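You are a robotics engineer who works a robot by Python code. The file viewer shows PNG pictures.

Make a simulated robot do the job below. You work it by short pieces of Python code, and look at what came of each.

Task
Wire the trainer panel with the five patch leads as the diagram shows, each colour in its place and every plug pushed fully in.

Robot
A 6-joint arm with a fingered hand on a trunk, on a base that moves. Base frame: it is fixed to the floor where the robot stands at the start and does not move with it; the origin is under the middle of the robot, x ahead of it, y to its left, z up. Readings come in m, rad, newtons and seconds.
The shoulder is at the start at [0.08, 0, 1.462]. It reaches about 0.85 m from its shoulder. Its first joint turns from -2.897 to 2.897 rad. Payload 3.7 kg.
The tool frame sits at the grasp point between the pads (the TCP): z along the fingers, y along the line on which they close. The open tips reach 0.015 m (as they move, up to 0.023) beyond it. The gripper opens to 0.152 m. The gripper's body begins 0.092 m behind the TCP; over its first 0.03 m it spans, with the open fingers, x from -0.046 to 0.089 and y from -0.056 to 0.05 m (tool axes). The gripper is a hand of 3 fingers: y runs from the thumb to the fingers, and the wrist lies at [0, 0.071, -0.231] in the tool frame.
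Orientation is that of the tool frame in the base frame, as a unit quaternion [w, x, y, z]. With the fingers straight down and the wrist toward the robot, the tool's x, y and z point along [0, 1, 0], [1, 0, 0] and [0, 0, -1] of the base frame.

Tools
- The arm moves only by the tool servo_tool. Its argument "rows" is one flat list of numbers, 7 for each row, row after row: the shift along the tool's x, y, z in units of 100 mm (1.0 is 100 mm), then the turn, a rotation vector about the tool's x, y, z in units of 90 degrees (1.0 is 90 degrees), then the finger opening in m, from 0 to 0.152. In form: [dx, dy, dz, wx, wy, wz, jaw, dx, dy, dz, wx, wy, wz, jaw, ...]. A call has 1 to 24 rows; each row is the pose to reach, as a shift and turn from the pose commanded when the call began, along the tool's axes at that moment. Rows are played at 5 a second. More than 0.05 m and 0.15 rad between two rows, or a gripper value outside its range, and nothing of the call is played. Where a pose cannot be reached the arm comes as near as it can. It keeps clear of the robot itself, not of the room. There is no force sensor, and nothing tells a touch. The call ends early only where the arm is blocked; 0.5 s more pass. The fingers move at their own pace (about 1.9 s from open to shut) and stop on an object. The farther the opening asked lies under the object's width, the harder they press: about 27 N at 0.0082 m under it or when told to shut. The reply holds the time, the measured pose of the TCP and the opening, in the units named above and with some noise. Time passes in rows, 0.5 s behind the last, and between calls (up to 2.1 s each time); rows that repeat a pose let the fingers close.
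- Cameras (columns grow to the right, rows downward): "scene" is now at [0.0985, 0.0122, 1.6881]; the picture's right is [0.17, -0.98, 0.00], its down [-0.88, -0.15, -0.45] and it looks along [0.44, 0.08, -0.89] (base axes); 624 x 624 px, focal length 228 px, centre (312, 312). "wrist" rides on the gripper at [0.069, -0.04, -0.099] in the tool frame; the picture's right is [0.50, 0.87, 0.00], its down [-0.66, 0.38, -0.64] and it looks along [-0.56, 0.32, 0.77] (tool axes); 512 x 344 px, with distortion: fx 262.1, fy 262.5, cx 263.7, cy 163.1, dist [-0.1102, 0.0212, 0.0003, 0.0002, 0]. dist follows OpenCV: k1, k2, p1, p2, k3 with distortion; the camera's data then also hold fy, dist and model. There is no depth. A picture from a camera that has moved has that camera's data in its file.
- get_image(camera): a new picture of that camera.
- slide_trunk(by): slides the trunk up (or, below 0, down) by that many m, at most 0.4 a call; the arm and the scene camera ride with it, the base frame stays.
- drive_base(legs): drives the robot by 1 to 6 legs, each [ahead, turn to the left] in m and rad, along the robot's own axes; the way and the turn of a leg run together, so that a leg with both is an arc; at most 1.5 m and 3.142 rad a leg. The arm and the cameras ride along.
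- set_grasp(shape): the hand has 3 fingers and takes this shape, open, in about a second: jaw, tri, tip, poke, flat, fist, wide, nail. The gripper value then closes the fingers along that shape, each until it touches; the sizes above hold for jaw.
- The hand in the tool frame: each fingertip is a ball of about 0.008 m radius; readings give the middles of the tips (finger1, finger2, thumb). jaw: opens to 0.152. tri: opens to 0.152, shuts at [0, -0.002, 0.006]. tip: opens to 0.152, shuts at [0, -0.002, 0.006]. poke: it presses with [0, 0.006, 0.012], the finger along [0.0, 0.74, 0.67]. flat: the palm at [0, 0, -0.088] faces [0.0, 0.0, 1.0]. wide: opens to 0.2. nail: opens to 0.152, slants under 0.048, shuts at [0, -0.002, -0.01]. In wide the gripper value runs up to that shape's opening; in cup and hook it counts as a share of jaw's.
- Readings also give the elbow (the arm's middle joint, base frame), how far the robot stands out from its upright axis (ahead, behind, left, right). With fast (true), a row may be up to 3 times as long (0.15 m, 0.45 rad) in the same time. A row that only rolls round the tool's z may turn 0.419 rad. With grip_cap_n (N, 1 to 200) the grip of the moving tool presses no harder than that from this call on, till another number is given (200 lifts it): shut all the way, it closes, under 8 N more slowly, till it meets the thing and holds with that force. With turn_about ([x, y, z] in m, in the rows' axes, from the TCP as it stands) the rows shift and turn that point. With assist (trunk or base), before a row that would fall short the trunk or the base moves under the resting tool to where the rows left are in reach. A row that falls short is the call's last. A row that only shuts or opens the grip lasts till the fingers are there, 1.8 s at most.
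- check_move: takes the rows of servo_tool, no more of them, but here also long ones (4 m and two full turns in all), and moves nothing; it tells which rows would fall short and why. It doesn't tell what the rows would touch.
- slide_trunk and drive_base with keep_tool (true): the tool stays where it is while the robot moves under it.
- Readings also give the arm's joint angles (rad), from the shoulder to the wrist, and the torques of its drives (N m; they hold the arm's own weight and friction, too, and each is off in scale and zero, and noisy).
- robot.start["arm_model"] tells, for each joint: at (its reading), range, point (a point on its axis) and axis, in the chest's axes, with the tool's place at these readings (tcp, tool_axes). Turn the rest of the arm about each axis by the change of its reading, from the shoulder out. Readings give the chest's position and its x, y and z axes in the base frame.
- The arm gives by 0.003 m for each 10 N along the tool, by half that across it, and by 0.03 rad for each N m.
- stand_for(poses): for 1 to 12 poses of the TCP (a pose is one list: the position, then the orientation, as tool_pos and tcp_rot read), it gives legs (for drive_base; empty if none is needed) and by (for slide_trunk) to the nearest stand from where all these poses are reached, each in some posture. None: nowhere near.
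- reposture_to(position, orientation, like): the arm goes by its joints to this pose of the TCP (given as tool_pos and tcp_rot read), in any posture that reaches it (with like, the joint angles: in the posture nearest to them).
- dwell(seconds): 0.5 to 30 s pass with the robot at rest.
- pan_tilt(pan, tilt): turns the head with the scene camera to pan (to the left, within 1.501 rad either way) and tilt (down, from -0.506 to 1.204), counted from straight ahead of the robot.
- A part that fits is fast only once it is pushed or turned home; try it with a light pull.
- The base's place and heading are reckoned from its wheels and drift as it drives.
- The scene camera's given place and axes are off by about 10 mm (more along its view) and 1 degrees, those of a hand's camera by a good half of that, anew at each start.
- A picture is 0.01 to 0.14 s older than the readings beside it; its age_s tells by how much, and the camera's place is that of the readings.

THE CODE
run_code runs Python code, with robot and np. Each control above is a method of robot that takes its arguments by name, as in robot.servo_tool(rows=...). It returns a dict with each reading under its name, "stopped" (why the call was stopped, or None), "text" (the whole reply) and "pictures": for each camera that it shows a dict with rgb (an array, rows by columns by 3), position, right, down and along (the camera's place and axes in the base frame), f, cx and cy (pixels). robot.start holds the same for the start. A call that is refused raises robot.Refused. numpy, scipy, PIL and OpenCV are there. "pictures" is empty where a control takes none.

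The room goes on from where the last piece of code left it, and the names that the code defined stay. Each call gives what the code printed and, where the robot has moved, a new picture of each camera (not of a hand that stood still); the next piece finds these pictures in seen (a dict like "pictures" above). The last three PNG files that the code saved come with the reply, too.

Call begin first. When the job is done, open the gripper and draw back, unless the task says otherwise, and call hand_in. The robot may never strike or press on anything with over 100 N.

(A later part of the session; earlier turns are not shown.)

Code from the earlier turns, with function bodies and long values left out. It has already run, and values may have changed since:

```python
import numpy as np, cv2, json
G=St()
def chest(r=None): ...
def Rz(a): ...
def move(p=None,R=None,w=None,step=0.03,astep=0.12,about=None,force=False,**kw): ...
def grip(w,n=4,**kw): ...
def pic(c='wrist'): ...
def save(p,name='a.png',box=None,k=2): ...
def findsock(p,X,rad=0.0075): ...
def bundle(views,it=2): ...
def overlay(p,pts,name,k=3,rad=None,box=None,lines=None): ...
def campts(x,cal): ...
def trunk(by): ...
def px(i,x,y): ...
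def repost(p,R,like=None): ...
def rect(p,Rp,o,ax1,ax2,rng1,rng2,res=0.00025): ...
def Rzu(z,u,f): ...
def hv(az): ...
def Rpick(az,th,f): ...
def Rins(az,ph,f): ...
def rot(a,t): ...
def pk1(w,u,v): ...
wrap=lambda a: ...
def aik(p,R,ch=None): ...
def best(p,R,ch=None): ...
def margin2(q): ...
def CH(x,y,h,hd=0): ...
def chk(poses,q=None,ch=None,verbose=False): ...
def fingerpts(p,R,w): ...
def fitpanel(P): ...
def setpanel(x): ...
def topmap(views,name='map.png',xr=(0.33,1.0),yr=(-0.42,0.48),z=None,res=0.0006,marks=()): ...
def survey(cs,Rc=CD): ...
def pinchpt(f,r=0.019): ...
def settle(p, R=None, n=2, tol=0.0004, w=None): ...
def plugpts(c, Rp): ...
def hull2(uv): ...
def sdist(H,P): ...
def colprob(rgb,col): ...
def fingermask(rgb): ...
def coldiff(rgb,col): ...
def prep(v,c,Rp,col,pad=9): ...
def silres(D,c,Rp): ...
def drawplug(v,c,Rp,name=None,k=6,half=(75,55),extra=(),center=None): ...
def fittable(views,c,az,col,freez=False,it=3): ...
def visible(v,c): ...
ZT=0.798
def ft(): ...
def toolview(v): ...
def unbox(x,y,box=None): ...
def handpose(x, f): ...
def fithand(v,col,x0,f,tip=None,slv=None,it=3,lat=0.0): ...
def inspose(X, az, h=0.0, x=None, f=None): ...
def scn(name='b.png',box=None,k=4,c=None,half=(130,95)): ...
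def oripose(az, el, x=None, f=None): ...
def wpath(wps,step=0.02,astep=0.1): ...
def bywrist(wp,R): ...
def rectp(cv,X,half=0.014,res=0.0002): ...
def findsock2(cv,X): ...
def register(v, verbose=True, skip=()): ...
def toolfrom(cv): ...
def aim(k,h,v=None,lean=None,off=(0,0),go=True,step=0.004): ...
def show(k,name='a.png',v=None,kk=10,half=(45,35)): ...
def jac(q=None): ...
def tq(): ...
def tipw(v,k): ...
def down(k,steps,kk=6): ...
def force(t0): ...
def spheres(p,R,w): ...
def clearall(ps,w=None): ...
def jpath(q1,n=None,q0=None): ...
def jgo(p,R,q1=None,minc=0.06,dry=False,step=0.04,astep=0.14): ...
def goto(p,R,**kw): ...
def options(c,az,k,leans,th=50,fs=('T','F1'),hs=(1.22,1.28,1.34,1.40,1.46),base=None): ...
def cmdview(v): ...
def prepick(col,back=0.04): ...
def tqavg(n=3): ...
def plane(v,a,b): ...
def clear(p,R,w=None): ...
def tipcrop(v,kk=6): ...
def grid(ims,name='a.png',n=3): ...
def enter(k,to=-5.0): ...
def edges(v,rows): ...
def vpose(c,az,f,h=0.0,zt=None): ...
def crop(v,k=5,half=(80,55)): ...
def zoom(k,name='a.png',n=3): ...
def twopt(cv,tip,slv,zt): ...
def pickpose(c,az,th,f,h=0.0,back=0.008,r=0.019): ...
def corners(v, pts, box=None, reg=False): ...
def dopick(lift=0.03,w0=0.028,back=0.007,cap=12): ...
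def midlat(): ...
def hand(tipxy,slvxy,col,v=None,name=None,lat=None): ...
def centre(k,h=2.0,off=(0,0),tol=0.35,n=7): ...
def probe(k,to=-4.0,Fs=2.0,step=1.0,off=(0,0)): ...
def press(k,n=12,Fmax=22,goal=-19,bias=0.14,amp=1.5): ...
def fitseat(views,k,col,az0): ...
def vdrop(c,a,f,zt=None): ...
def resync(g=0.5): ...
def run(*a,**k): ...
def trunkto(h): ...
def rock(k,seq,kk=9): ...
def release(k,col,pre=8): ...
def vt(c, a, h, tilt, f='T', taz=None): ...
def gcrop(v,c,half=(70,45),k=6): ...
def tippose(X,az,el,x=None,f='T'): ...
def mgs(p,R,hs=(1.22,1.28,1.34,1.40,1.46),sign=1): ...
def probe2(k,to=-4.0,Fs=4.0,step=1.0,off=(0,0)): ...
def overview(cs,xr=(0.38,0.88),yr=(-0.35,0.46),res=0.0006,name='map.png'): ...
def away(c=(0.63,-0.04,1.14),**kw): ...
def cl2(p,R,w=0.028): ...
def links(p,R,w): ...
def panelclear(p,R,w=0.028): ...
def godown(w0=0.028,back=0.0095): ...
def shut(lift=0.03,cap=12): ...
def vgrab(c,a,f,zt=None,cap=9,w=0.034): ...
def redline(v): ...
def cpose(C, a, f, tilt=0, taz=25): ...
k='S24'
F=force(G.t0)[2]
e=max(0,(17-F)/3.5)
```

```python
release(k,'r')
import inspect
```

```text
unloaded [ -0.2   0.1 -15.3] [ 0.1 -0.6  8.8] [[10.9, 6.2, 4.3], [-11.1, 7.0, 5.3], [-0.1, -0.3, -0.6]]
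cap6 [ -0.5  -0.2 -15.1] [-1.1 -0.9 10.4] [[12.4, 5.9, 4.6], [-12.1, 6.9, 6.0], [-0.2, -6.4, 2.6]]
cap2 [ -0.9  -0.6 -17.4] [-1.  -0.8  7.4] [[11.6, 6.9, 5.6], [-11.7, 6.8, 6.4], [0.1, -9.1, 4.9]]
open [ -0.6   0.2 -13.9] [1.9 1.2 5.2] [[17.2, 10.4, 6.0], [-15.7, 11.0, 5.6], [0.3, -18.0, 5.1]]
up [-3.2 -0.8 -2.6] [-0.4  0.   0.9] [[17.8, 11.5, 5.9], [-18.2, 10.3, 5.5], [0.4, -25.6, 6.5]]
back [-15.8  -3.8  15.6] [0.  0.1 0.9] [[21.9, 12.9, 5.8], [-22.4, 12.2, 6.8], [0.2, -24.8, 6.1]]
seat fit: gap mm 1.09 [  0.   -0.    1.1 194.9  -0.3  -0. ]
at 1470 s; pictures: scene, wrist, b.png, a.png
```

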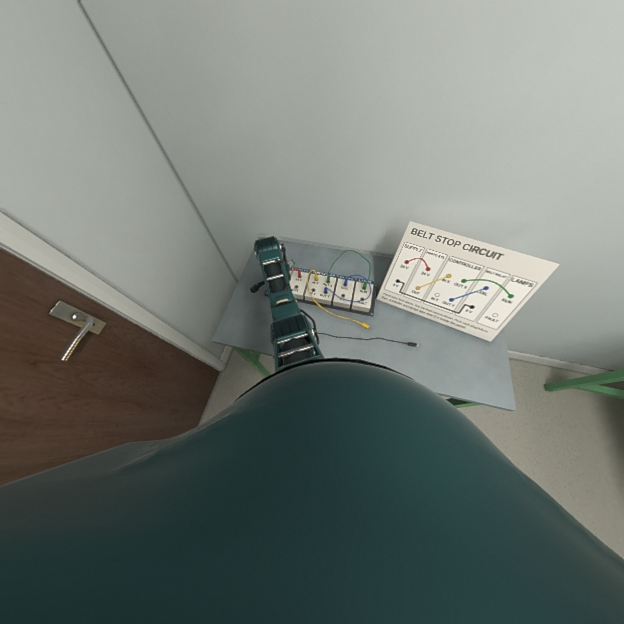

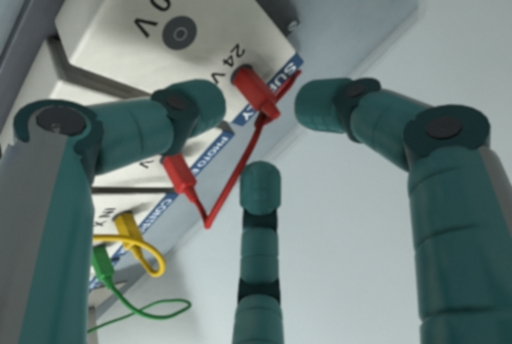

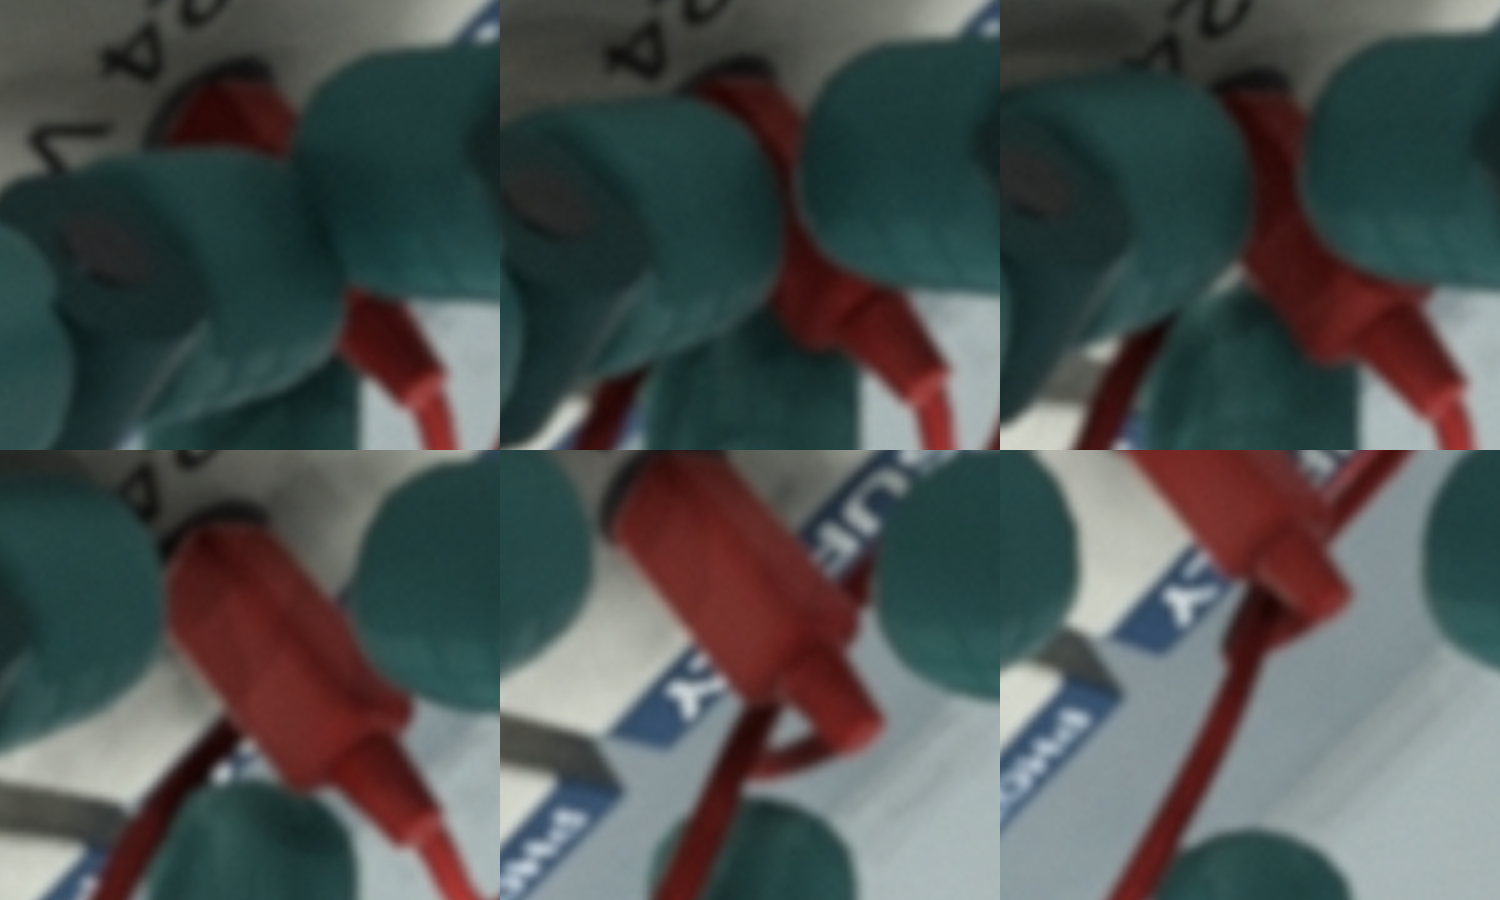

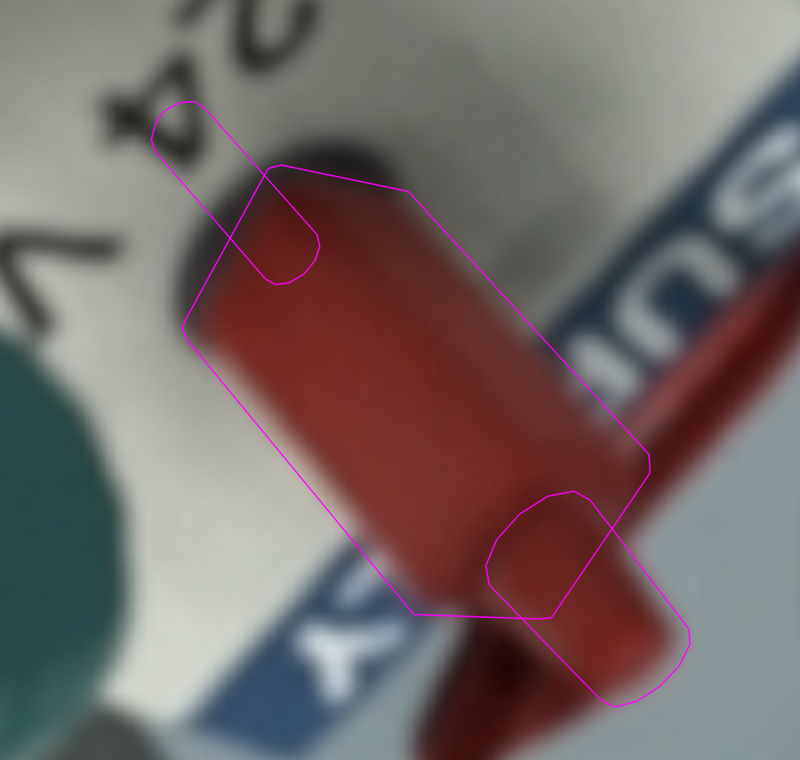

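```python
vs=away(c=(0.60,-0.02,1.14),xr=(0.40,0.88),yr=(-0.36,0.36))
```

```text
n 7 margin 0.03 jump 0.08 [-0.51  0.46  0.    1.54 -0.01 -1.98  0.24] {'table': 0.07, 'panel': 0.026, 'card': 0.332, 'wall': 0.211, 'left': 0.283}
jgo n 37 {'table': 0.113, 'panel': 0.069, 'card': 0.178, 'wall': 0.226, 'left': 0.299} box [ 0.6  -0.02  0.95] [0.68 0.23 1.01] [ 0.32 -0.02  0.    2.23  0.89 -1.37  1.75]
at 1484 s; pictures: scene, wrist, map.png
```

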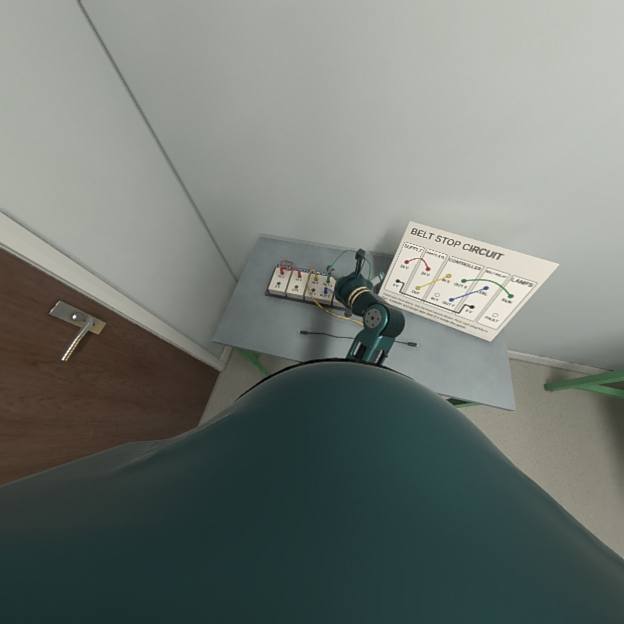

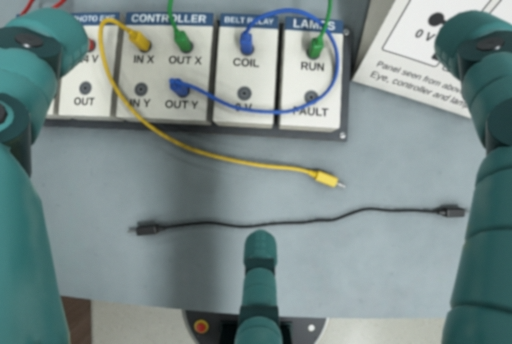

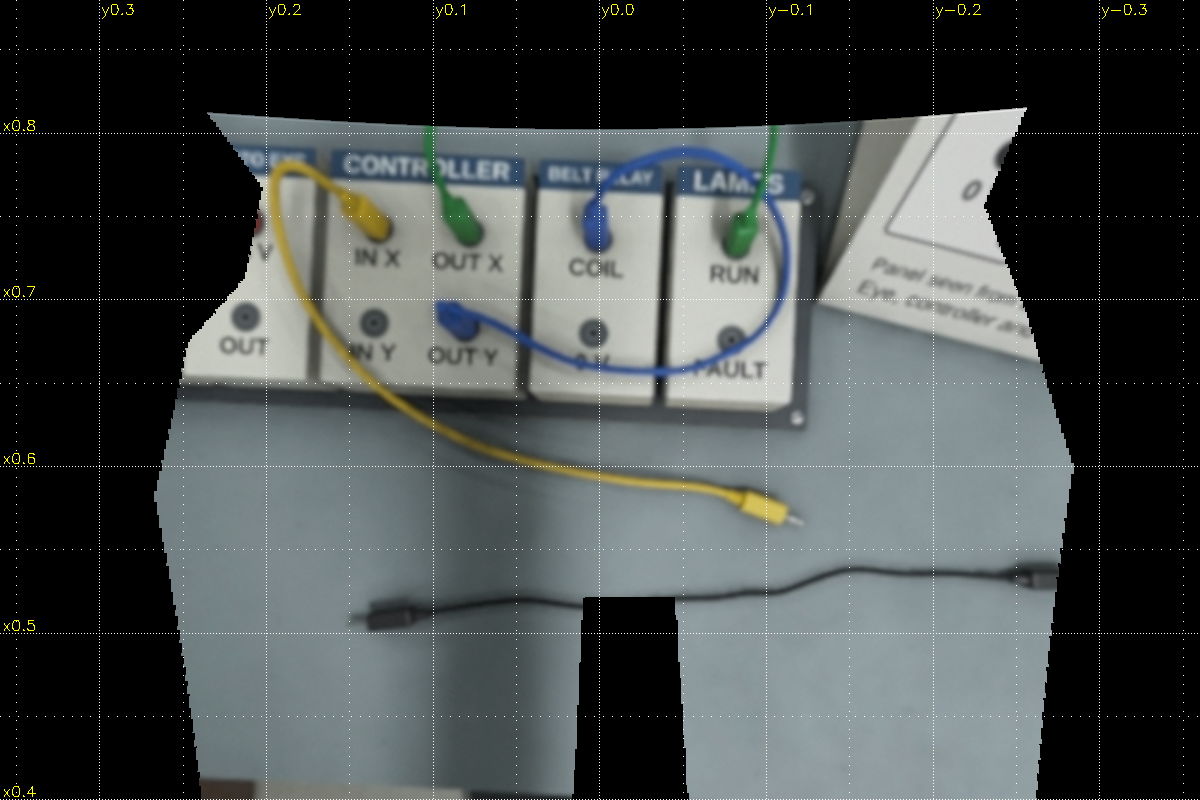

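```python
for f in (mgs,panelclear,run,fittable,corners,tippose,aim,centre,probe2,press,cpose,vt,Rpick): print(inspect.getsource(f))
print(fittable(vs,(0.575,-0.099),-113,'y'))
print(chest()[0],G.r['joint angles'])
```

```text
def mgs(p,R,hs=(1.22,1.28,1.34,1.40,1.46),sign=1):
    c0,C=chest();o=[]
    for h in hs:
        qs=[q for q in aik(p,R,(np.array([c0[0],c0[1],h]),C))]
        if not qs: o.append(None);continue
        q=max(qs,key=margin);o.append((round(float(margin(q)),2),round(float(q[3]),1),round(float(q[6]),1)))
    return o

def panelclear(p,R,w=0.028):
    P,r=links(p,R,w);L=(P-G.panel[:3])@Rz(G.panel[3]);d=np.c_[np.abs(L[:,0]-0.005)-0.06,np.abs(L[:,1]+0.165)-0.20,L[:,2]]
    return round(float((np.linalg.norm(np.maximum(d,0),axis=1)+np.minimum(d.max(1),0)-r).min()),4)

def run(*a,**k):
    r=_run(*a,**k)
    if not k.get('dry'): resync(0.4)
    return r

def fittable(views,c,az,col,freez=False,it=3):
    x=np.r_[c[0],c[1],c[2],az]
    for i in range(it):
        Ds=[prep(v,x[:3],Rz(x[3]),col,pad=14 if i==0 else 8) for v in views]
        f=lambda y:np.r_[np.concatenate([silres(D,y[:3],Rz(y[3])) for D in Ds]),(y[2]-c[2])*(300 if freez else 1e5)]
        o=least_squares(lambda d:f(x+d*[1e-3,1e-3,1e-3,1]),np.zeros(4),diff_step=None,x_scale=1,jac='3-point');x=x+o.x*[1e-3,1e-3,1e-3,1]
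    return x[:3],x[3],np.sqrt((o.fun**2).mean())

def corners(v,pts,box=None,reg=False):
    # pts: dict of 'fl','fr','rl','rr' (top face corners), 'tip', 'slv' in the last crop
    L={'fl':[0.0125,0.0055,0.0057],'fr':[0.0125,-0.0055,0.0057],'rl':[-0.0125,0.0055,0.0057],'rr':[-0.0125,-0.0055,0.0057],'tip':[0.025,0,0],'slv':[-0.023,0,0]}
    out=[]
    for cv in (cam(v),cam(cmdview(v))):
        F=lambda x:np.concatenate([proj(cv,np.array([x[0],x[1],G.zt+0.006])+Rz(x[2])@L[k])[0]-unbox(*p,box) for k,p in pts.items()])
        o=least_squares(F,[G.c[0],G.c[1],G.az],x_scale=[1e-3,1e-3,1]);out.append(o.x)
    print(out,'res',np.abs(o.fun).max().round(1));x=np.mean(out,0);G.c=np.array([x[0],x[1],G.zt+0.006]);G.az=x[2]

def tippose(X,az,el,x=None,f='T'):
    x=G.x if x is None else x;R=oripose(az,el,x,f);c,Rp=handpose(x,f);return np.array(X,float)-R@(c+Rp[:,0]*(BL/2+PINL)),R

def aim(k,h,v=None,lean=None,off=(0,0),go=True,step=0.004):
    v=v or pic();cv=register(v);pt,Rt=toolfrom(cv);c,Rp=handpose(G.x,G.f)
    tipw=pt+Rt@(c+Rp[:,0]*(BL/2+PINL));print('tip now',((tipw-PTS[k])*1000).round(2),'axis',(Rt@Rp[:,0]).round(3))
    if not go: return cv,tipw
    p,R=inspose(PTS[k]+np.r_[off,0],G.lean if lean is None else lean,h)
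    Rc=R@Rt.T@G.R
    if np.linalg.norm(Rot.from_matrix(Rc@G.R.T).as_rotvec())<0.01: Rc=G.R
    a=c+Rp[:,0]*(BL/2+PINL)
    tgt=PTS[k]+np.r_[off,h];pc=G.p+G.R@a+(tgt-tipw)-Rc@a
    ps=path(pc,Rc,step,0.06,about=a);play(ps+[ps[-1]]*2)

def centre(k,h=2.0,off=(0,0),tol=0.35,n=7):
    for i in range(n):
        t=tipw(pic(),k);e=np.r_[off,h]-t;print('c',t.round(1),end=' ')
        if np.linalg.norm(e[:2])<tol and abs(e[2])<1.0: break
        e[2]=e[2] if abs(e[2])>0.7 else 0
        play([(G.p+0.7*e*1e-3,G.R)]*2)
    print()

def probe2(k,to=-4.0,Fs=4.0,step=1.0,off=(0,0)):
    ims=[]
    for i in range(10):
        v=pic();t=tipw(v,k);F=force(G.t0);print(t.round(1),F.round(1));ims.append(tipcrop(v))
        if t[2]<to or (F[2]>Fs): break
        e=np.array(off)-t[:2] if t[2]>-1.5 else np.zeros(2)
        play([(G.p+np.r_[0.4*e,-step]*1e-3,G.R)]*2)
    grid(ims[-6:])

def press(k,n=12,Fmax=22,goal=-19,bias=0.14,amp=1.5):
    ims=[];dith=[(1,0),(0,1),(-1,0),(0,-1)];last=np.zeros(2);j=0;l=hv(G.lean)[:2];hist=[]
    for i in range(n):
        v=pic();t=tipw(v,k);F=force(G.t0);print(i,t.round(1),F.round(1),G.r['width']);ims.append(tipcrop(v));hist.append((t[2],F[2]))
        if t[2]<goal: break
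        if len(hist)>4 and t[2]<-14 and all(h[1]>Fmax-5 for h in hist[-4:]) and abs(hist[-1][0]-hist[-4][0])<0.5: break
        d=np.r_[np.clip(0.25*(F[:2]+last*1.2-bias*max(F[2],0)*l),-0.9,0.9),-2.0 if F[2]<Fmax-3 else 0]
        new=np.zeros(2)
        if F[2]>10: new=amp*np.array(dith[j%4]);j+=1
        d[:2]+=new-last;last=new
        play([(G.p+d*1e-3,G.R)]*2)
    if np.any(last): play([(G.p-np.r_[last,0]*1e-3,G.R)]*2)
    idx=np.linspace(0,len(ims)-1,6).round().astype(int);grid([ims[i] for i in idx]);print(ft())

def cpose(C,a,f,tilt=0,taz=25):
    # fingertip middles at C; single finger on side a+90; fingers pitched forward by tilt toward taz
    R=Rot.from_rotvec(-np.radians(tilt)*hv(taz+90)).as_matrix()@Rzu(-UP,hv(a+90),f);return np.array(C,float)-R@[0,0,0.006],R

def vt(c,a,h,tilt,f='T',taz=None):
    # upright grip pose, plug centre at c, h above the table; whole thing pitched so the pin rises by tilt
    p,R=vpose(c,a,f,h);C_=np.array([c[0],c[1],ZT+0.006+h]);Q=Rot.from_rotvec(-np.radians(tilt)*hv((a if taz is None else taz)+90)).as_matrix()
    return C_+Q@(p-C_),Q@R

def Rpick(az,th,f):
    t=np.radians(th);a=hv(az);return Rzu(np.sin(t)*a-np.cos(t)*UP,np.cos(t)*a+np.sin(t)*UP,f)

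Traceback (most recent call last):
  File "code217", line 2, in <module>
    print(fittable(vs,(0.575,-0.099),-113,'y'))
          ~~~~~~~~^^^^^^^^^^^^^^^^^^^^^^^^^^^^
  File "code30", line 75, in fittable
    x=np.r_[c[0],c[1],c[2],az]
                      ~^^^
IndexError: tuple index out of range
at 1484 s; pictures: none, as the robot has not moved
```

```python
o=fittable(vs,(0.575,-0.099,ZT+0.006),-113,'y');print(o)
print(chest()[0],G.r['joint angles'])
c=o[0];G.zt=ZT
hs=(1.31,1.35,1.39,1.43)
for a in (60,67,75,85,95,105):
    print('F2',a,mgs(*vpose(c,a,'F2',0),hs=hs),panelclear(*vpose(c,a,'F2',0),0.034))
for f in ('T','F1','F2'):
    for a in (-113,67):
        try: print(f,a,mgs(*vpose(c,a,f,0),hs=hs),panelclear(*vpose(c,a,f,0),0.034))
        except Exception as e: print(f,e)
for cc in [(0.575,-0.099),(0.565,-0.11),(0.565,-0.13)]:
  for az in (-70,-80,-90,-100):
    pp=pickpose(cc,az,49,'T',back=0.0095);print(cc,az,mgs(*pp,hs=(1.28,1.31,1.34,1.37)),panelclear(*pp))
```

```text
(array([ 0.5763, -0.0969,  0.804 ]), np.float64(-112.19231016265114), np.float64(0.12011828808739883))
[0.101  0.     1.3814] [0.319, -0.026, 0.0, 2.224, 0.89, -1.361, 1.745]
F2 60 [(0.53, 1.7, 2.3), (0.65, 1.6, 2.2), (0.78, 1.5, 2.2), (0.91, 1.3, 2.1)] 0.0012
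F2 67 [(0.47, 1.7, 2.2), (0.59, 1.6, 2.1), (0.71, 1.4, 2.0), (0.84, 1.2, 1.9)] 0.0041
F2 75 [(0.4, 1.7, 2.1), (0.51, 1.5, 2.0), (0.64, 1.4, 1.9), (0.76, 1.2, 1.8)] 0.0083
F2 85 [(0.31, 1.6, 1.9), (0.42, 1.5, 1.8), (0.54, 1.3, 1.8), (0.66, 1.1, 1.6)] 0.0149
F2 95 [(0.21, 1.6, 1.8), (0.32, 1.4, 1.7), (0.44, 1.3, 1.6), (0.57, 1.1, 1.5)] 0.0226
F2 105 [(0.12, 1.5, 1.7), (0.23, 1.4, 1.6), (0.35, 1.2, 1.5), (0.48, 1.0, 1.3)] 0.018
T -113 [(0.05, 1.8, -3.0), (0.07, 1.7, -2.9), (0.1, 1.6, -2.9), (0.13, 1.4, -2.9)] 0.0065
T 67 [(-0.4, 1.1, 0.2), (-0.24, 1.0, 0.2), (-0.03, 0.7, 0.1), None] 0.0041
F1 -113 [(-0.09, 1.4, 1.3), (0.02, 1.3, 1.2), (0.15, 1.1, 1.1), (0.31, 0.9, 1.0)] 0.0065
F1 67 [(0.3, 1.6, -1.9), (0.41, 1.5, -1.8), (0.53, 1.3, -1.7), (0.66, 1.1, -1.6)] 0.0041
F2 -113 [(-0.24, 1.3, -1.0), (-0.11, 1.2, -0.9), (0.04, 1.0, -0.8), (0.23, 0.7, -0.7)] 0.0065
F2 67 [(0.47, 1.7, 2.2), (0.59, 1.6, 2.1), (0.71, 1.4, 2.0), (0.84, 1.2, 1.9)] 0.0041
(0.575, -0.099) -70 [(0.43, 1.5, -1.6), (0.43, 1.4, -1.5), (0.43, 1.2, -1.4), (0.44, 1.0, -1.2)] 0.0245
(0.575, -0.099) -80 [(0.27, 1.3, -1.6), (0.27, 1.2, -1.4), (0.28, 1.0, -1.3), (0.29, 0.7, -1.1)] 0.012
(0.575, -0.099) -90 [(0.12, 1.1, -1.5), (0.13, 0.9, -1.3), (0.15, 0.7, -1.1), None] 0.0004
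(0.575, -0.099) -100 [(-0.01, 0.9, -1.4), (0.02, 0.6, -1.1), None, None] -0.0097
(0.565, -0.11) -70 [(0.45, 1.5, -1.6), (0.45, 1.4, -1.5), (0.45, 1.3, -1.4), (0.46, 1.1, -1.2)] 0.034
(0.565, -0.11) -80 [(0.28, 1.4, -1.6), (0.29, 1.2, -1.4), (0.29, 1.1, -1.3), (0.3, 0.8, -1.2)] 0.0214
(0.565, -0.11) -90 [(0.14, 1.2, -1.5), (0.14, 1.0, -1.4), (0.16, 0.8, -1.2), (0.2, 0.4, -0.9)] 0.0099
(0.565, -0.11) -100 [(0.0, 1.0, -1.4), (0.02, 0.7, -1.2), None, None] -0.0002
(0.565, -0.13) -70 [(0.51, 1.6, -1.6), (0.51, 1.4, -1.5), (0.51, 1.3, -1.4), (0.51, 1.1, -1.2)] 0.033
(0.565, -0.13) -80 [(0.34, 1.4, -1.6), (0.34, 1.3, -1.5), (0.34, 1.1, -1.3), (0.35, 0.9, -1.2)] 0.0205
(0.565, -0.13) -90 [(0.18, 1.2, -1.5), (0.19, 1.1, -1.4), (0.2, 0.9, -1.2), (0.23, 0.5, -1.0)] 0.0089
(0.565, -0.13) -100 [(0.04, 1.0, -1.4), (0.06, 0.8, -1.3), (0.11, 0.4, -1.0), None] -0.0012
at 1484 s; pictures: none, as the robot has not moved
```

```python
G.c=o[0];G.az=o[1];a=G.az+180
print([panelclear(*vpose(G.c,a,'F2',0),w) for w in (0.026,0.03,0.034)])
p,R=vpose(G.c,a,'F2',0.10);grip(0.04,5);jgo(p,R,minc=0.03)
trunkto(1.40)
p,R=vpose(G.c,a,'F2',0.04);run([(p,R)],step=0.012,w=0.04);grip(0.04,2)
v=pic();A=fittable([v],G.c,G.az,'y');B=fittable([cmdview(v)],G.c,G.az,'y');print(A,B)
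G.c=(A[0]+B[0])/2;G.az=(A[1]+B[1])/2;drawplug(v,A[0],Rz(A[1]),'a.png',half=(90,60));
```

```text
[0.0061, 0.0053, 0.0045]
jgo n 15 {'table': 0.1, 'panel': 0.063, 'card': 0.117, 'wall': 0.255, 'left': 0.56} box [ 0.58 -0.1   0.92] [ 0.6  -0.03  1.  ] [ 0.39  0.26  0.    1.78  0.59 -1.63  2.25]
trunk 1.4029 margin 0.38 [ 0.4  1.1 -1.7]
n 5 margin 0.48 jump 0.04 [ 0.39  0.22  0.    1.52  0.6  -1.39  2.08] {'table': 0.04, 'panel': 0.022, 'card': 0.086, 'wall': 0.255, 'left': 0.648}
(array([ 0.5745, -0.0962,  0.804 ]), np.float64(-111.56591071344845), np.float64(0.134516908122866)) (array([ 0.5765, -0.0968,  0.804 ]), np.float64(-111.41274487486083), np.float64(0.1501485654733576))
at 1494 s; pictures: scene, wrist, a.png
```

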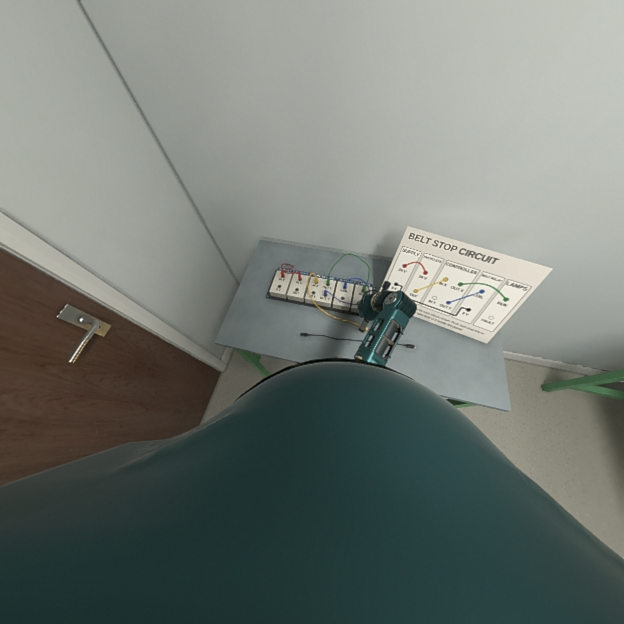

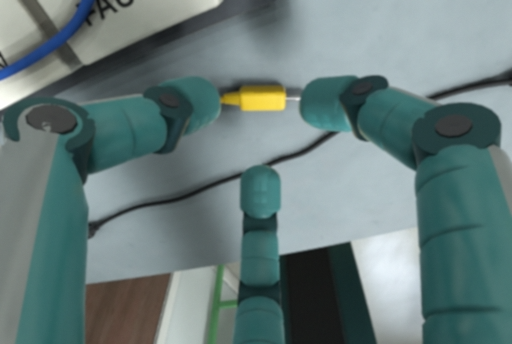

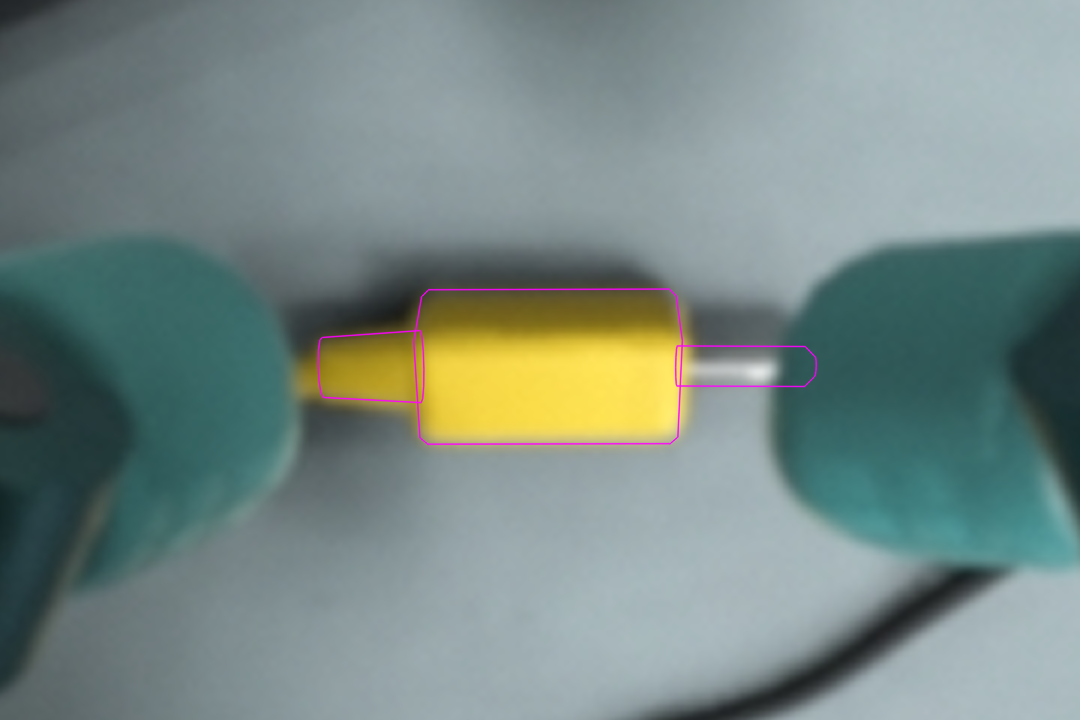

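```python
a=G.az+180
im=vgrab(G.c,a,'F2',ZT,cap=9,w=0.03);save(im,'a.png',k=1)
```

```text
[ 0.9  0.3 -2.2]
0.0178 [[9.2, 4.8, 2.5], [-13.0, 6.6, 4.9], [-0.1, -10.0, 3.7]]
0.0178 [[9.2, 4.8, 2.5], [-13.0, 6.6, 4.9], [-0.1, -10.0, 3.7]]
at 1501 s; pictures: scene, wrist, a.png
```

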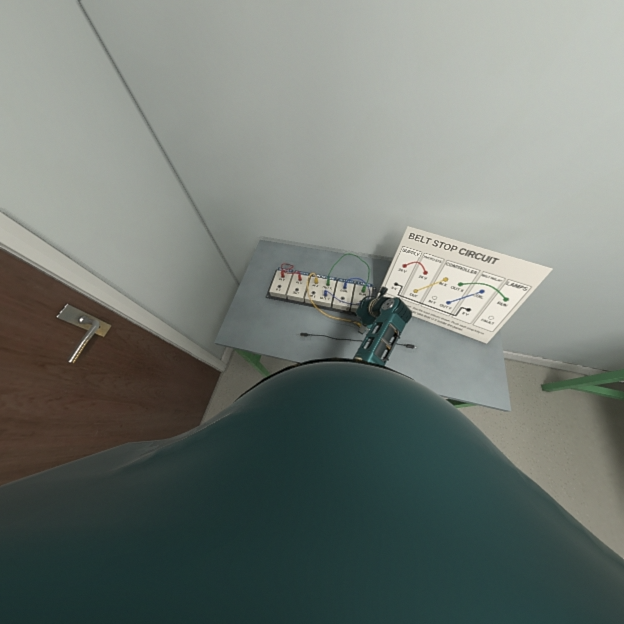

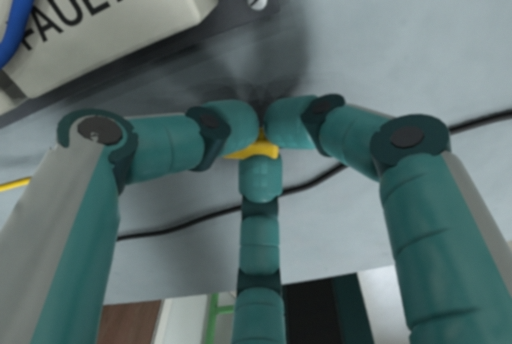

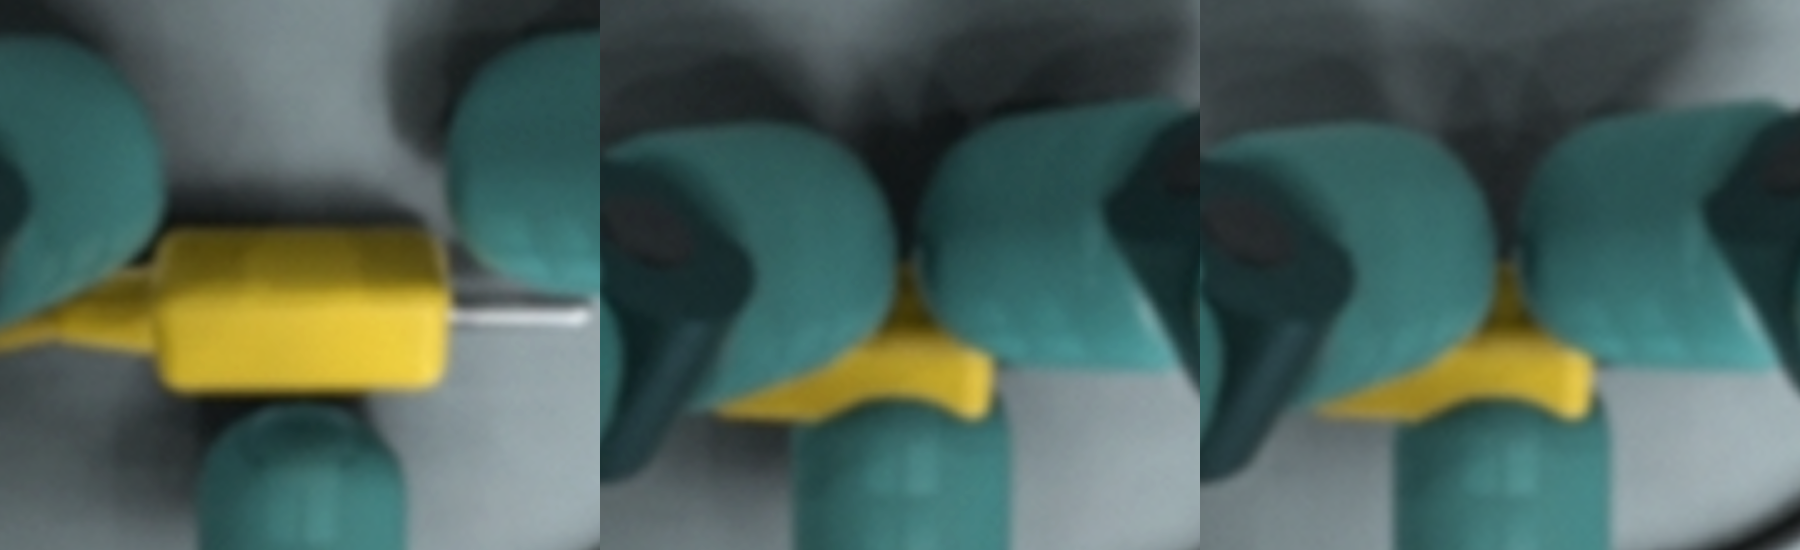

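```python
c2=np.array([0.571,-0.102,ZT+0.006])
run([vpose(c2,a,'F2',0.012),vpose(c2,102,'F2',0.012)],step=0.008,astep=0.08,minc=0.0)
vdrop(c2,102,'F2',ZT)
v=pic();A=fittable([v],c2,-78,'y');B=fittable([cmdview(v)],c2,-78,'y');print(A,B)
G.c=(A[0]+B[0])/2;G.az=(A[1]+B[1])/2;drawplug(v,A[0],Rz(A[1]),'a.png',half=(90,60));
```

```text
n 10 margin 0.36 jump 0.07 [ 0.43  0.34  0.    1.23  0.69 -1.65  1.49] {'table': 0.01, 'panel': 0.019, 'card': 0.072, 'wall': 0.254, 'left': 0.639}
n 1 margin 0.38 jump 0.03 [ 0.43  0.34  0.    1.21  0.69 -1.63  1.47] {'table': 0.006, 'panel': 0.033, 'card': 0.085, 'wall': 0.256, 'left': 0.639}
0.0178 [[9.2, 4.8, 2.5], [-13.0, 6.6, 4.9], [-0.1, -10.0, 3.7]]
(array([ 0.5671, -0.0966,  0.804 ]), np.float64(-103.50062303915463), np.float64(0.11515864710104223)) (array([ 0.5676, -0.0944,  0.804 ]), np.float64(-103.55433393587788), np.float64(0.12505407706325447))
at 1508 s; pictures: scene, wrist, a.png
```

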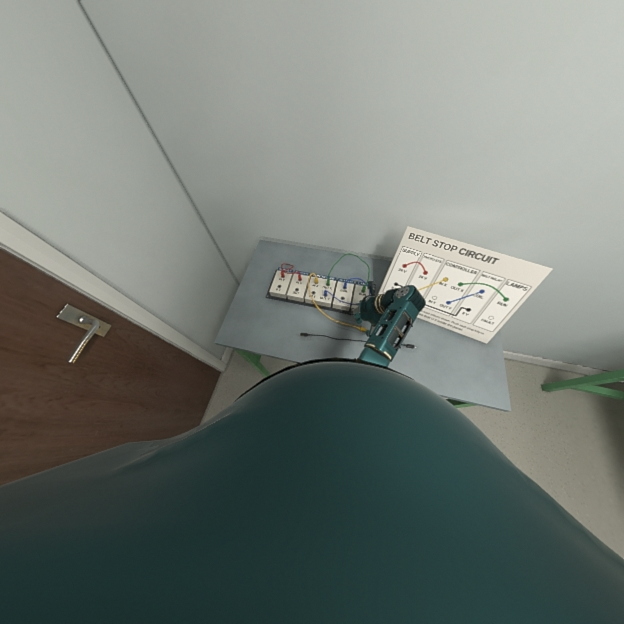

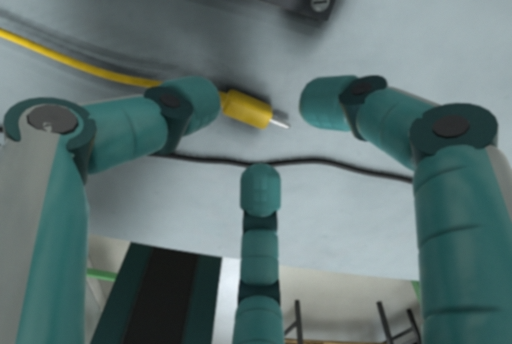

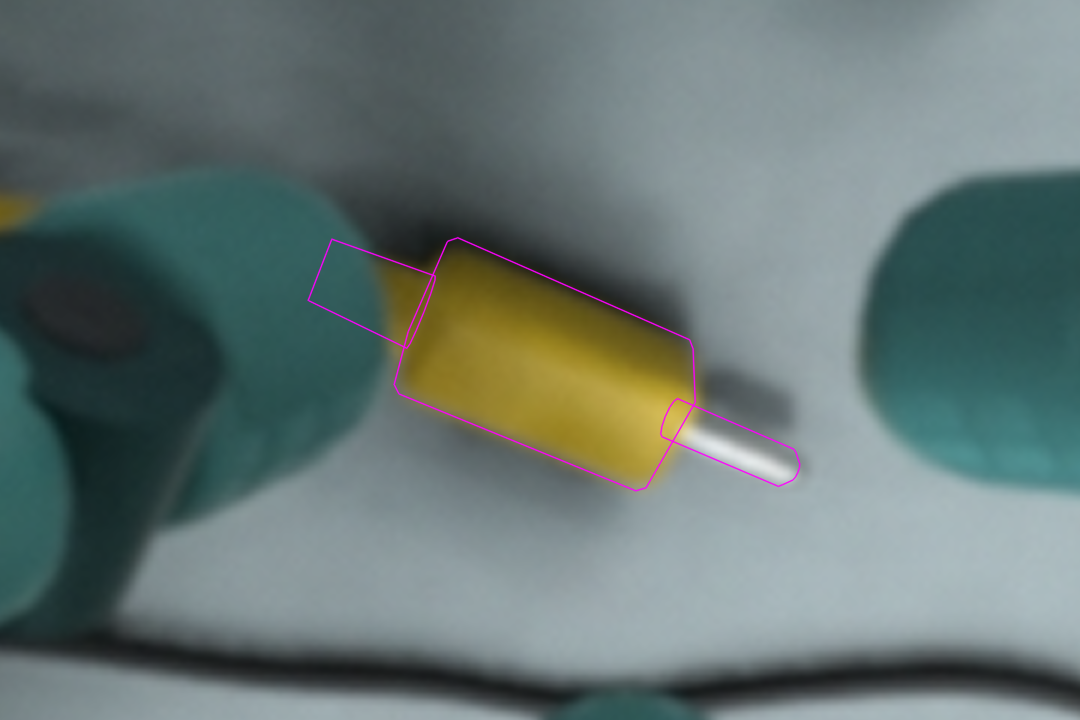

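```python
for i in range(2):
    grip(0.04,5);v=pic();A=fittable([v],G.c,G.az,'y');print(A);G.c=A[0];G.az=A[1]
vs=overview([(0.585,0.02,1.08)],xr=(0.44,0.80),yr=(-0.22,0.26),res=0.0004)
```

```text
(array([ 0.5671, -0.0966,  0.804 ]), np.float64(-103.48008344980333), np.float64(0.11418433256288633))
(array([ 0.5671, -0.0966,  0.804 ]), np.float64(-103.51759367226151), np.float64(0.11473148590979423))
at 1516 s; pictures: scene, wrist, map.png
```

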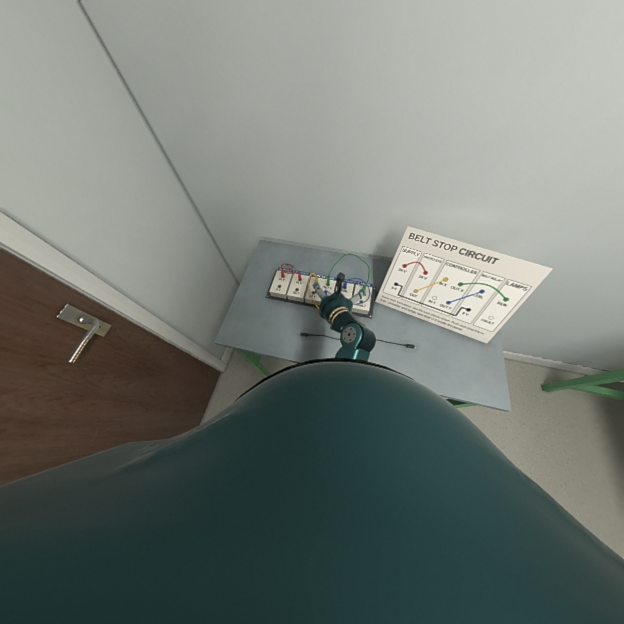

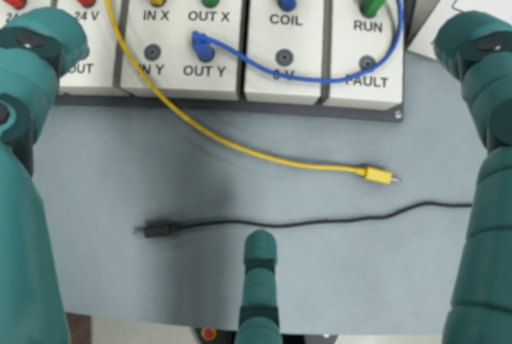

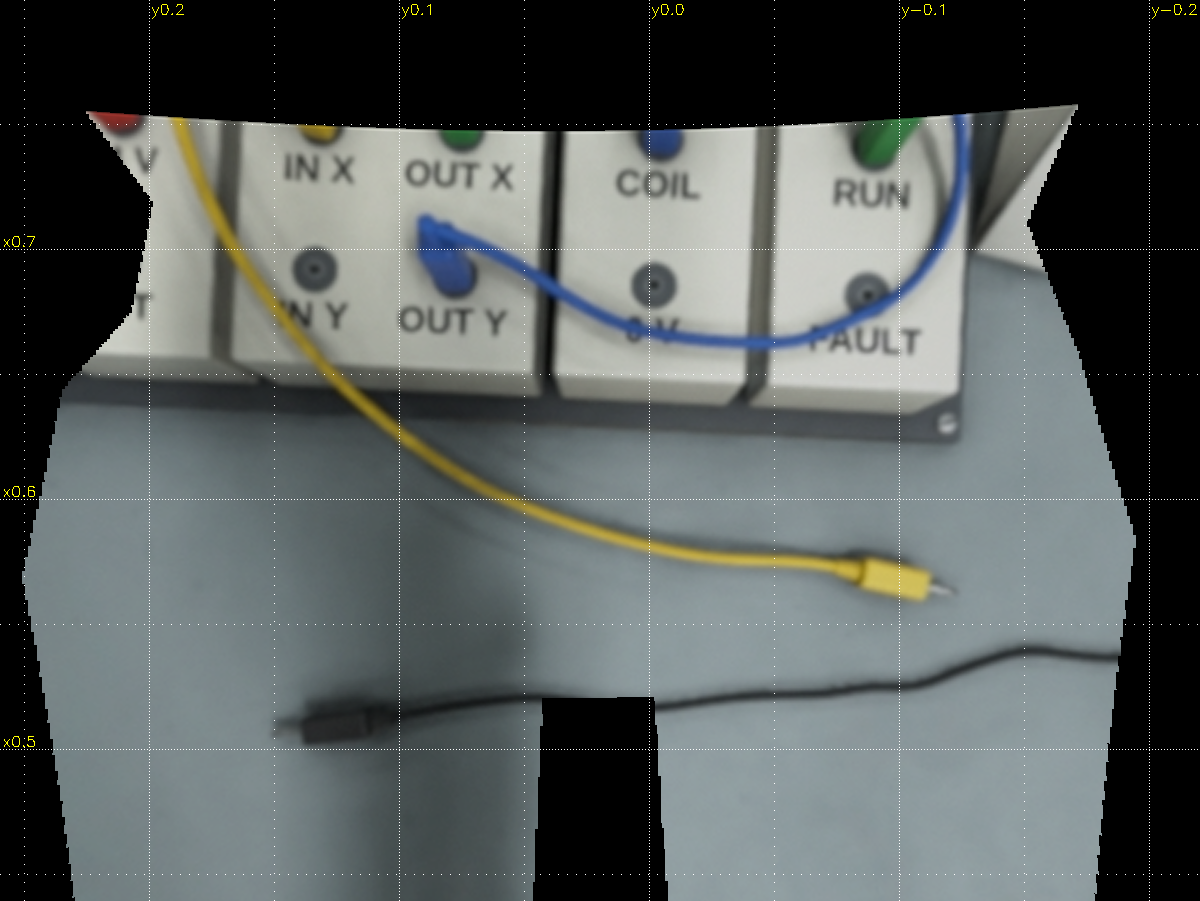

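```python
a=G.az+180
p,R=vpose(G.c,a,'F2',0.04);run([(p+[0,0,0.04],R),(p,R)],step=0.02,astep=0.12,w=0.04);grip(0.04,2)
v=pic();A=fittable([v],G.c,G.az,'y');B=fittable([cmdview(v)],G.c,G.az,'y');print(A,B)
G.c=(A[0]+B[0])/2;G.az=(A[1]+B[1])/2;a=G.az+180
im=vgrab(G.c-0.002*np.r_[hv(G.az)[:2],0],a,'F2',ZT,cap=9,w=0.03)
c2=np.array([0.572,-0.082,ZT+0.006]);a2=120
run([vpose(c2,a+10,'F2',0.010),vpose(c2,a2,'F2',0.010)],step=0.008,astep=0.08,minc=0.0)
save(np.hstack([im[:,600:],crop(pic(),half=(60,55))]),'a.png',k=1)
```

```text
n 9 margin 0.41 jump 0.11 [ 0.41  0.22  0.    1.52  0.65 -1.48  1.95] {'table': 0.04, 'panel': 0.034, 'card': 0.093, 'wall': 0.26, 'left': 0.532}
(array([ 0.5661, -0.0953,  0.804 ]), np.float64(-102.9342997305724), np.float64(0.13249152995970145)) (array([ 0.5689, -0.0953,  0.804 ]), np.float64(-102.88944383739091), np.float64(0.13942144241416835))
[ 0.5 -0.3  0.5]
0.0205 [[9.9, 5.6, 2.6], [-13.9, 7.6, 5.4], [0.1, -14.6, 3.6]]
0.0205 [[9.9, 5.6, 2.6], [-13.9, 7.6, 5.4], [0.1, -14.6, 3.6]]
n 11 margin 0.23 jump 0.06 [ 0.37  0.39  0.    1.15  0.66 -1.78  1.26] {'table': 0.008, 'panel': 0.017, 'card': 0.077, 'wall': 0.253, 'left': 0.612}
at 1527 s; pictures: scene, wrist, a.png
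```

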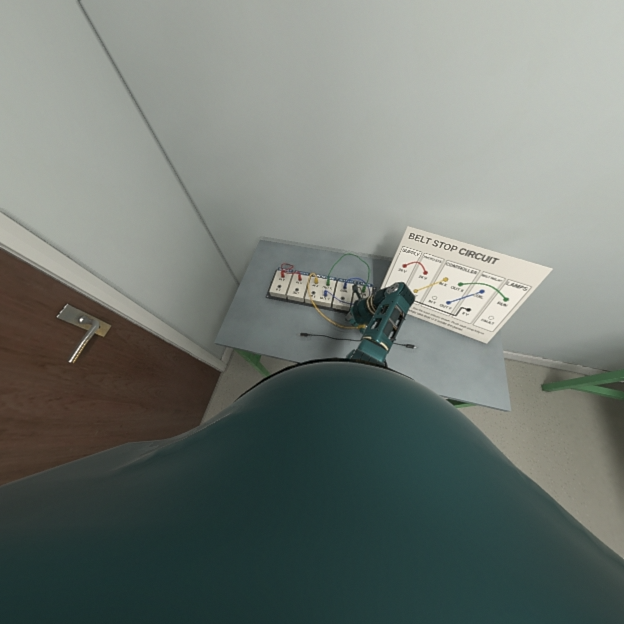

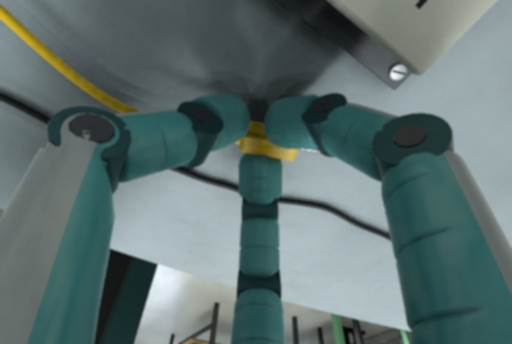

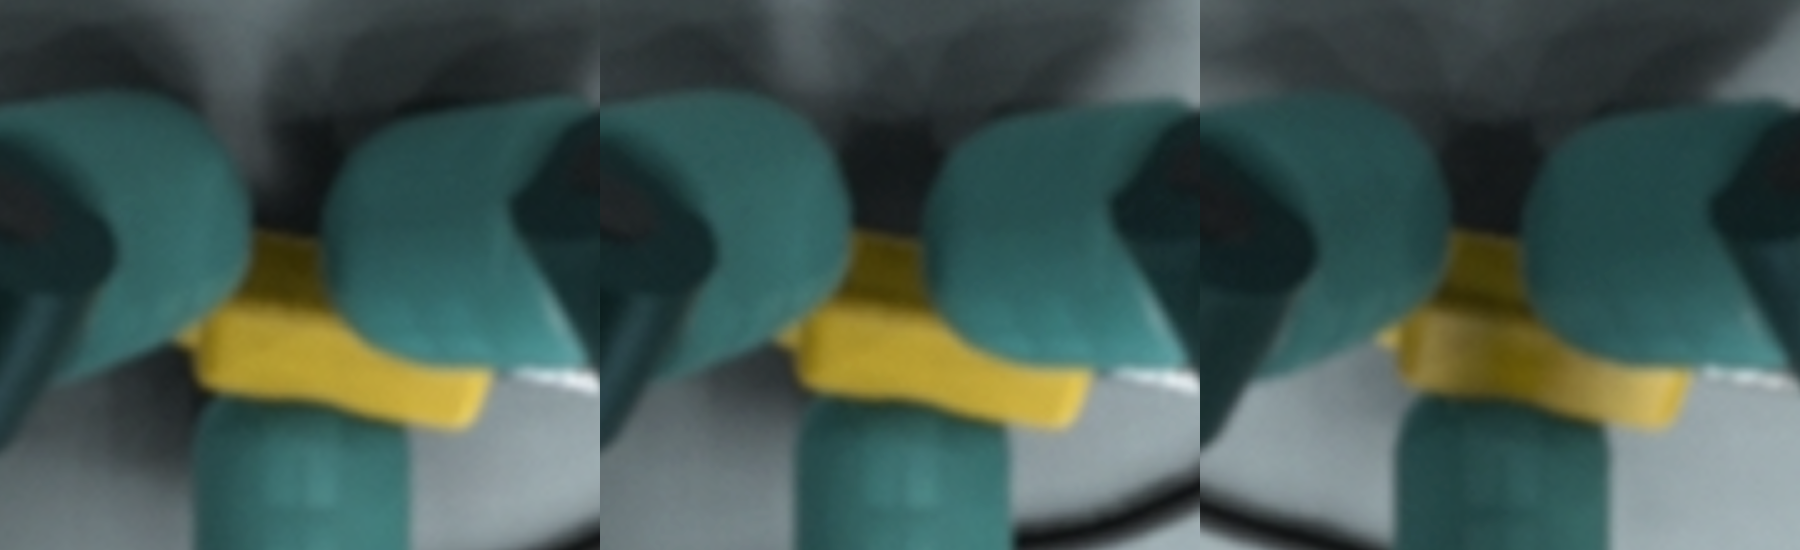

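```python
p,R=vpose(c2,a2,'F2',0.0);move(p,R,step=0.002);ims=[crop(pic(),half=(60,55))]
grip(G.w,8);grip(G.w,3,grip_cap_n=2);ims.append(crop(pic(),half=(60,55)))
for w in (0.024,0.028,0.034):
    grip(w,4);ims.append(crop(pic(),half=(60,55)))
move(G.p+[0,0,0.03],step=0.01,grip_cap_n=200);grip(0.04,2);ims.append(crop(pic(),half=(60,55)));grid(ims,'b.png')
v=pic();A=fittable([v],c2,-80,'y');B=fittable([cmdview(v)],c2,-80,'y');print(A,B)
G.c=(A[0]+B[0])/2;G.az=(A[1]+B[1])/2;drawplug(v,A[0],Rz(A[1]),'a.png',half=(90,60));
```

```text
(array([ 0.5631, -0.0813,  0.804 ]), np.float64(-101.42749659226742), np.float64(0.12905051694680386)) (array([ 0.5661, -0.0806,  0.804 ]), np.float64(-101.46781251512225), np.float64(0.14039264828384374))
at 1537 s; pictures: scene, wrist, b.png, a.png
```

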